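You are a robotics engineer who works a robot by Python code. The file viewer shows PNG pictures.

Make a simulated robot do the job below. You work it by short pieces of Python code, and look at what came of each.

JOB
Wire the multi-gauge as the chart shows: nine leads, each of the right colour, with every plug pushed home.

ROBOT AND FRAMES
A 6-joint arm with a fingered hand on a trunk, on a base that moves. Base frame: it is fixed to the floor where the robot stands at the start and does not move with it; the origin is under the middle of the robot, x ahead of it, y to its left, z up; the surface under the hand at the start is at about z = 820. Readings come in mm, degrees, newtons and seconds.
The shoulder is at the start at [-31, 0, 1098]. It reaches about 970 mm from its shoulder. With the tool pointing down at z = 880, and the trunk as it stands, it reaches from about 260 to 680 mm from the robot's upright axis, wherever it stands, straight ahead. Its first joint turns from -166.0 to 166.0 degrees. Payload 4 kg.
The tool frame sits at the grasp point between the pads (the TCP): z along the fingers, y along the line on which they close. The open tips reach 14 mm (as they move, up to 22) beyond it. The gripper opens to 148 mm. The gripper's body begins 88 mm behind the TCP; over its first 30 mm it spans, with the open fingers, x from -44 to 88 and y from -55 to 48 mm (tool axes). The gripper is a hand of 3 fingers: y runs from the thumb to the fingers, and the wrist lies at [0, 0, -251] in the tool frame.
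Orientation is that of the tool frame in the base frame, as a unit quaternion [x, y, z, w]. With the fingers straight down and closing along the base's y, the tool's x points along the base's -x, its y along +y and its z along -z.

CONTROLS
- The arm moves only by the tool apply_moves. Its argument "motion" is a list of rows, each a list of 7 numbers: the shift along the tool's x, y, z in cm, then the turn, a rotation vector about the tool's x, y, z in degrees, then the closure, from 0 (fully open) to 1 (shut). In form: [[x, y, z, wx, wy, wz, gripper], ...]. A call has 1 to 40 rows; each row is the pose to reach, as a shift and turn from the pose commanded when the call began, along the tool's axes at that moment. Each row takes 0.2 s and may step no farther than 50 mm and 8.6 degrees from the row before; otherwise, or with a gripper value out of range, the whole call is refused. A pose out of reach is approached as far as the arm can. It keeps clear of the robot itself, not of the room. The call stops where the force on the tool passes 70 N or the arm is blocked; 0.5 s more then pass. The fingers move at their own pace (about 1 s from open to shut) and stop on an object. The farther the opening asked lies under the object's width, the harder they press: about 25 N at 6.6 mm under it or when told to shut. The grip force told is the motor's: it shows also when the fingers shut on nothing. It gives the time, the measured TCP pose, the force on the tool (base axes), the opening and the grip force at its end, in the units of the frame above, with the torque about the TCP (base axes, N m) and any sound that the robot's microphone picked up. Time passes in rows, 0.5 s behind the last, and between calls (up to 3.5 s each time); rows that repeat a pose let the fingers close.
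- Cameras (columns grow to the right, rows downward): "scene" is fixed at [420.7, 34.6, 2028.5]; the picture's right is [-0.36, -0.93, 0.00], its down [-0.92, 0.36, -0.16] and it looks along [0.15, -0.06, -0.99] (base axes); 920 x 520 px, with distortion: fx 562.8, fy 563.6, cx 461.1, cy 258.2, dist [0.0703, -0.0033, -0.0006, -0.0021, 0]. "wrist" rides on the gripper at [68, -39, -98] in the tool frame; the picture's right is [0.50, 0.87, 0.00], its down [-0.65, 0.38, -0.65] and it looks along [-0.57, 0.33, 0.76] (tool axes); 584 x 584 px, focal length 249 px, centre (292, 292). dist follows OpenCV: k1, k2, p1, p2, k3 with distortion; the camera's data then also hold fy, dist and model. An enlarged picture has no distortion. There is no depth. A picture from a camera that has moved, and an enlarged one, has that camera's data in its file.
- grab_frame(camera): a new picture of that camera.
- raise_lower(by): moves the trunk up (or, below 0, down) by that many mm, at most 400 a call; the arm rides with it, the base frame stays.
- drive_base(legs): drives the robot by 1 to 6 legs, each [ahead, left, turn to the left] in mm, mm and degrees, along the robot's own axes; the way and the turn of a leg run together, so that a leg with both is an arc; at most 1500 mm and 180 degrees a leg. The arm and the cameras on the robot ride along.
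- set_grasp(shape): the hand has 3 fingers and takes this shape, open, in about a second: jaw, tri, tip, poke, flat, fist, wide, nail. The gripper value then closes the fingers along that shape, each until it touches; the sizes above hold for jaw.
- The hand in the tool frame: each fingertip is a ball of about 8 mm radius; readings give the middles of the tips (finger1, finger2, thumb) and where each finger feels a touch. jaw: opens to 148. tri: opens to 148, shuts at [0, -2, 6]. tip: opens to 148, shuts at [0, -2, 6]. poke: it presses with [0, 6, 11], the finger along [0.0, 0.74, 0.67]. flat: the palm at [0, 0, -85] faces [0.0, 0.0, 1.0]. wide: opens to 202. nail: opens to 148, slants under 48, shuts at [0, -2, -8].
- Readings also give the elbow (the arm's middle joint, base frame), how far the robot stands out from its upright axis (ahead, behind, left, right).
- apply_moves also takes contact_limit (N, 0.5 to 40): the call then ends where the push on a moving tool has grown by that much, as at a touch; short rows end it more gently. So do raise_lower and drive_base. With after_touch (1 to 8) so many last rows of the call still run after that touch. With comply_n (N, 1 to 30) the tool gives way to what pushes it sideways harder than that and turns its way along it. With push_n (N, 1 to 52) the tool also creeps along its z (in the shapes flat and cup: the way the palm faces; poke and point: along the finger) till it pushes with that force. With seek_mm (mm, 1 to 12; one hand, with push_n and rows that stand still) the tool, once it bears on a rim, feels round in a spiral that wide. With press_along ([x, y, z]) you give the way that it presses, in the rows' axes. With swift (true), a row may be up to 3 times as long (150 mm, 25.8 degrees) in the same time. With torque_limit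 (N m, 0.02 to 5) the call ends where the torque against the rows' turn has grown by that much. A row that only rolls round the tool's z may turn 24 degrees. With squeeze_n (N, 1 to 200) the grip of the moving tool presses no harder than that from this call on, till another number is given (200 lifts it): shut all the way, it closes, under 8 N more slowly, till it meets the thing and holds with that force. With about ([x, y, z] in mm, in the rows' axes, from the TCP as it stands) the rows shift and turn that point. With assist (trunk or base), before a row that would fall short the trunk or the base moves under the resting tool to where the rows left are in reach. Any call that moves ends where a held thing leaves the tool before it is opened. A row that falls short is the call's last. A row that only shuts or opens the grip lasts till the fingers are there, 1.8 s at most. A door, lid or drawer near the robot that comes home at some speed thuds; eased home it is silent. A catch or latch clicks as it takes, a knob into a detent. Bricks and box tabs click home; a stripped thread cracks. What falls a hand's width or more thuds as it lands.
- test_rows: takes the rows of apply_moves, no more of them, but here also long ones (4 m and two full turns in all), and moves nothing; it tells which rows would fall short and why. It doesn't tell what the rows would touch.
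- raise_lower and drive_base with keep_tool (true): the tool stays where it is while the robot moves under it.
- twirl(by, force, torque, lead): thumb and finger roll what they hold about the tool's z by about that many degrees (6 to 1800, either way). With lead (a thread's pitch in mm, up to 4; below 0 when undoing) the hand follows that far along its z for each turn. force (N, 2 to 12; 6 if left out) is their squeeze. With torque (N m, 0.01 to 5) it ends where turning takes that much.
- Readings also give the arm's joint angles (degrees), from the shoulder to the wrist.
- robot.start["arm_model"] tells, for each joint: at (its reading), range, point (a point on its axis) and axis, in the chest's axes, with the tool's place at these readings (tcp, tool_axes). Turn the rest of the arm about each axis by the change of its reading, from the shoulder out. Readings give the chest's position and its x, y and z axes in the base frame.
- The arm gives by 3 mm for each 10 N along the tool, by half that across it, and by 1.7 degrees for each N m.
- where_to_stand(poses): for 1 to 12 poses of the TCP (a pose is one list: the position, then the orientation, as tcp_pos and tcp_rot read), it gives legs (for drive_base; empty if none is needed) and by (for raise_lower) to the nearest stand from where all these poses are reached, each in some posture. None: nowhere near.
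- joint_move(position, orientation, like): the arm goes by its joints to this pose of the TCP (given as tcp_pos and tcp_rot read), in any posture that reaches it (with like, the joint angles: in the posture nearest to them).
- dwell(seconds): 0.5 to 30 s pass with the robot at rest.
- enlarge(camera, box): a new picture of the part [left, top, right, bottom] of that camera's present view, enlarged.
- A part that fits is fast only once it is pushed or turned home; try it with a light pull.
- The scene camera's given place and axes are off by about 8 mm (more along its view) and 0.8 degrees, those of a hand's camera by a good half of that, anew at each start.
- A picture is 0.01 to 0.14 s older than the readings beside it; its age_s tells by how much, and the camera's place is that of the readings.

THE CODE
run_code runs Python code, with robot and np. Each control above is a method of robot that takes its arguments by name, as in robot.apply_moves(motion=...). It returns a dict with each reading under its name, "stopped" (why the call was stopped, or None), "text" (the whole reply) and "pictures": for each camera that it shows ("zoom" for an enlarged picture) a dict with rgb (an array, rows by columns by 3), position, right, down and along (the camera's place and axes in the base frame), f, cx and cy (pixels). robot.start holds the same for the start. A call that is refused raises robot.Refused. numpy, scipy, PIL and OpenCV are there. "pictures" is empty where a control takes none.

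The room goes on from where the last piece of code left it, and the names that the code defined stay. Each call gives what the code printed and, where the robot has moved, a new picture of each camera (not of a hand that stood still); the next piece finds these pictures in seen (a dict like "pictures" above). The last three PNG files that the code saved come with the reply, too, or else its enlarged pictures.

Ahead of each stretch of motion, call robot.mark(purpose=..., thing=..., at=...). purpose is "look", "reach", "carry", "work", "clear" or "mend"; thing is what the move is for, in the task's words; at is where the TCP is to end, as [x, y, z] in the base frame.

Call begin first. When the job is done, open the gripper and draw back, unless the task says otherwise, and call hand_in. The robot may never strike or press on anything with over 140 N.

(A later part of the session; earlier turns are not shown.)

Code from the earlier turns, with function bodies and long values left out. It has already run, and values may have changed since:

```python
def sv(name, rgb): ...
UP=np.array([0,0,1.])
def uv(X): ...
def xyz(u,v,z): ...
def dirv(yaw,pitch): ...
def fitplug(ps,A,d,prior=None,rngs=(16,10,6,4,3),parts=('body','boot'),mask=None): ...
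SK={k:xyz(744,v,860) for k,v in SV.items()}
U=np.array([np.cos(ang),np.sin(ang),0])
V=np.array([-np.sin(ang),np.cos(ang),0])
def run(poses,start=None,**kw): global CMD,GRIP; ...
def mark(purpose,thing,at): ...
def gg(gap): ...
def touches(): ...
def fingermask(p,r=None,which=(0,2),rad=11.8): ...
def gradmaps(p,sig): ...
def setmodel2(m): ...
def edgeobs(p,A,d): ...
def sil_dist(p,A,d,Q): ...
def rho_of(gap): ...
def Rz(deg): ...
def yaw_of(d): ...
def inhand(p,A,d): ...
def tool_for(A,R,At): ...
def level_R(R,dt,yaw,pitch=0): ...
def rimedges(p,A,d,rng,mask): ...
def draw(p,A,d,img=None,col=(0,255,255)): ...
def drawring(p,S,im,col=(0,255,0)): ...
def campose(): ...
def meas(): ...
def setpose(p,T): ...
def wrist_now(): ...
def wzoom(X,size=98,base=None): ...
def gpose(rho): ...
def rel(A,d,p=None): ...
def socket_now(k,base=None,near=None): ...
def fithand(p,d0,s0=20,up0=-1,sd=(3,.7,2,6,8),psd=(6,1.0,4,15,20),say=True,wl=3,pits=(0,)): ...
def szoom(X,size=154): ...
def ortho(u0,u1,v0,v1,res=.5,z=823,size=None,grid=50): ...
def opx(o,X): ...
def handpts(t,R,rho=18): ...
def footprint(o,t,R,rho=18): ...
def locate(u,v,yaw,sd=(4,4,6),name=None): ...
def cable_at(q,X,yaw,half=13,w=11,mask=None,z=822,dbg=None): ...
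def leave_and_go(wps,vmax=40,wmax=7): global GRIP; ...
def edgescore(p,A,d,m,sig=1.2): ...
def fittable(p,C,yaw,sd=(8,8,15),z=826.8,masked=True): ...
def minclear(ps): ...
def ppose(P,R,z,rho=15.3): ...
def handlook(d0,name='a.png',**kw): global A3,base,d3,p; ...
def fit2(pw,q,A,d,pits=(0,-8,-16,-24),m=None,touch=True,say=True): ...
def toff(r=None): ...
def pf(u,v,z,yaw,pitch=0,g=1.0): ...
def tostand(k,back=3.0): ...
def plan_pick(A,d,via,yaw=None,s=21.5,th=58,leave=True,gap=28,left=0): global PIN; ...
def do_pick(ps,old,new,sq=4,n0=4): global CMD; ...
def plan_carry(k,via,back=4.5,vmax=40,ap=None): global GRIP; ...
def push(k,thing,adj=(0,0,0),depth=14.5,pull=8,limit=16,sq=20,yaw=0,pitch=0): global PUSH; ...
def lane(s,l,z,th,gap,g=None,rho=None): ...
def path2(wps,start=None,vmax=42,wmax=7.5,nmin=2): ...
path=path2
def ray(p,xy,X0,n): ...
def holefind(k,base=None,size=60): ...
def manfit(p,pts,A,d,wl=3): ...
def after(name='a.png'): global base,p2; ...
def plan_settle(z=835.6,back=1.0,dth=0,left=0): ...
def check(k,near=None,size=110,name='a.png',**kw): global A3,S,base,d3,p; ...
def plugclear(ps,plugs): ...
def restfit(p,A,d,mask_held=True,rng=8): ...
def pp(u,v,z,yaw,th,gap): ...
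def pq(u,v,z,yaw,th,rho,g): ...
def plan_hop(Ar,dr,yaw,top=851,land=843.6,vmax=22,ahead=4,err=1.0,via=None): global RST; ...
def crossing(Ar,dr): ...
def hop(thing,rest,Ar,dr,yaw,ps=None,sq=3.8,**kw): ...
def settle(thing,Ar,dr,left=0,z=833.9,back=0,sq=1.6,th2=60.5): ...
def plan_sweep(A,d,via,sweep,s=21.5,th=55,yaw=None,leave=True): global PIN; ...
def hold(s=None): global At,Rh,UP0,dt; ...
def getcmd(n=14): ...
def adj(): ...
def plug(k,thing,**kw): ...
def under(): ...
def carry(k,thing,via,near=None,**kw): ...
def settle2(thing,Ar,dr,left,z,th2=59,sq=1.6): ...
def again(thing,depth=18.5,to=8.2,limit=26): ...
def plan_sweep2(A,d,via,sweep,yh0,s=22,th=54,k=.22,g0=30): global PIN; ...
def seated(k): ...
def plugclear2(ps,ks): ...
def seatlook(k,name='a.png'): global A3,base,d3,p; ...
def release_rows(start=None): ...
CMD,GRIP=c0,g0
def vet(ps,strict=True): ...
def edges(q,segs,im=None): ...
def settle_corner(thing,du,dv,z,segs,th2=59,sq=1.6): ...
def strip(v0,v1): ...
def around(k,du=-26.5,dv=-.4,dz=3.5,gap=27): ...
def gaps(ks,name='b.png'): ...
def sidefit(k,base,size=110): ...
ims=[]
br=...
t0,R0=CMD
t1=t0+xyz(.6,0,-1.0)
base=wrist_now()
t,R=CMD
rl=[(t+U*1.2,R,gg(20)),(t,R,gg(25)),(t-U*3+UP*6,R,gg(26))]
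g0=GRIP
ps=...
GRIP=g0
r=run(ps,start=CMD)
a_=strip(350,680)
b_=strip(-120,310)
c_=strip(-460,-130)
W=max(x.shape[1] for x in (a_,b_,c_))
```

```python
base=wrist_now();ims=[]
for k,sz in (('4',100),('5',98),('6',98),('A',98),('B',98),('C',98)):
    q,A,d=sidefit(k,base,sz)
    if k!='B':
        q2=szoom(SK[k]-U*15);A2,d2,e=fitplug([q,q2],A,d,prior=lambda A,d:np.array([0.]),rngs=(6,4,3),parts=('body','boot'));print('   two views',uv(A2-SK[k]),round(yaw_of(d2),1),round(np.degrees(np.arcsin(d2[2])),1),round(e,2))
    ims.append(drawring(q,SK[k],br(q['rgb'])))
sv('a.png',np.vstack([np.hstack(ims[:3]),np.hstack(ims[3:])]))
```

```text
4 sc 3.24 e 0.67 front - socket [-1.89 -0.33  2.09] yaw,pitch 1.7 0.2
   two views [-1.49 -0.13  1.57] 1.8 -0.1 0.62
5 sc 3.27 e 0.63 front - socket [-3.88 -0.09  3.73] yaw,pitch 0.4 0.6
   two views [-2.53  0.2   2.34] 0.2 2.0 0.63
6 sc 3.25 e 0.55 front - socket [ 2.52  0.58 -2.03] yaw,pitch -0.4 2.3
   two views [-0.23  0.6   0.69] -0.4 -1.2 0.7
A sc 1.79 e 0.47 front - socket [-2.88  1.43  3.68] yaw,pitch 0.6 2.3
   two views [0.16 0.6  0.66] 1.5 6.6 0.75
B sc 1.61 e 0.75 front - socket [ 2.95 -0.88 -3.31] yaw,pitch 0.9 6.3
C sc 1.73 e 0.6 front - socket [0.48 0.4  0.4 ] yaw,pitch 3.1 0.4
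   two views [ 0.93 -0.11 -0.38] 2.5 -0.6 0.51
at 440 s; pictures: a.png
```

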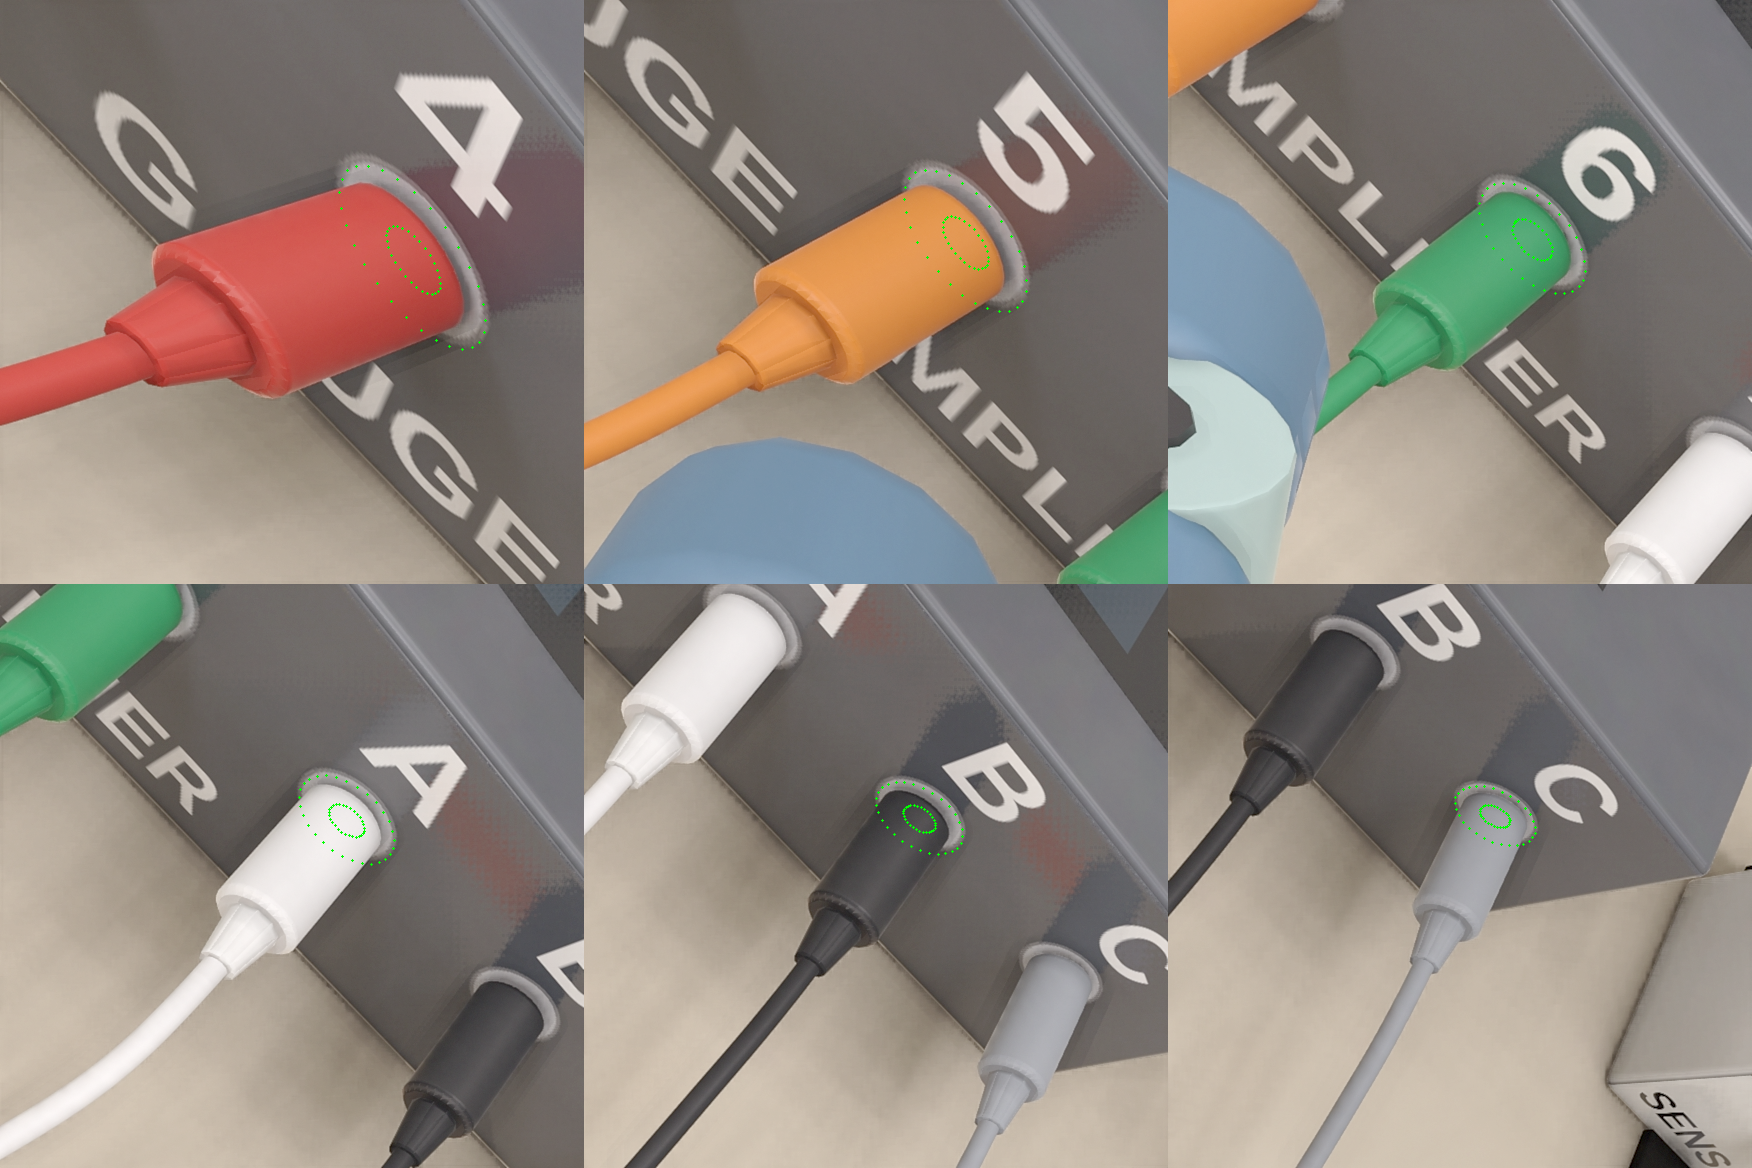

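Request:
hand_in()

```text
Handed in.
```

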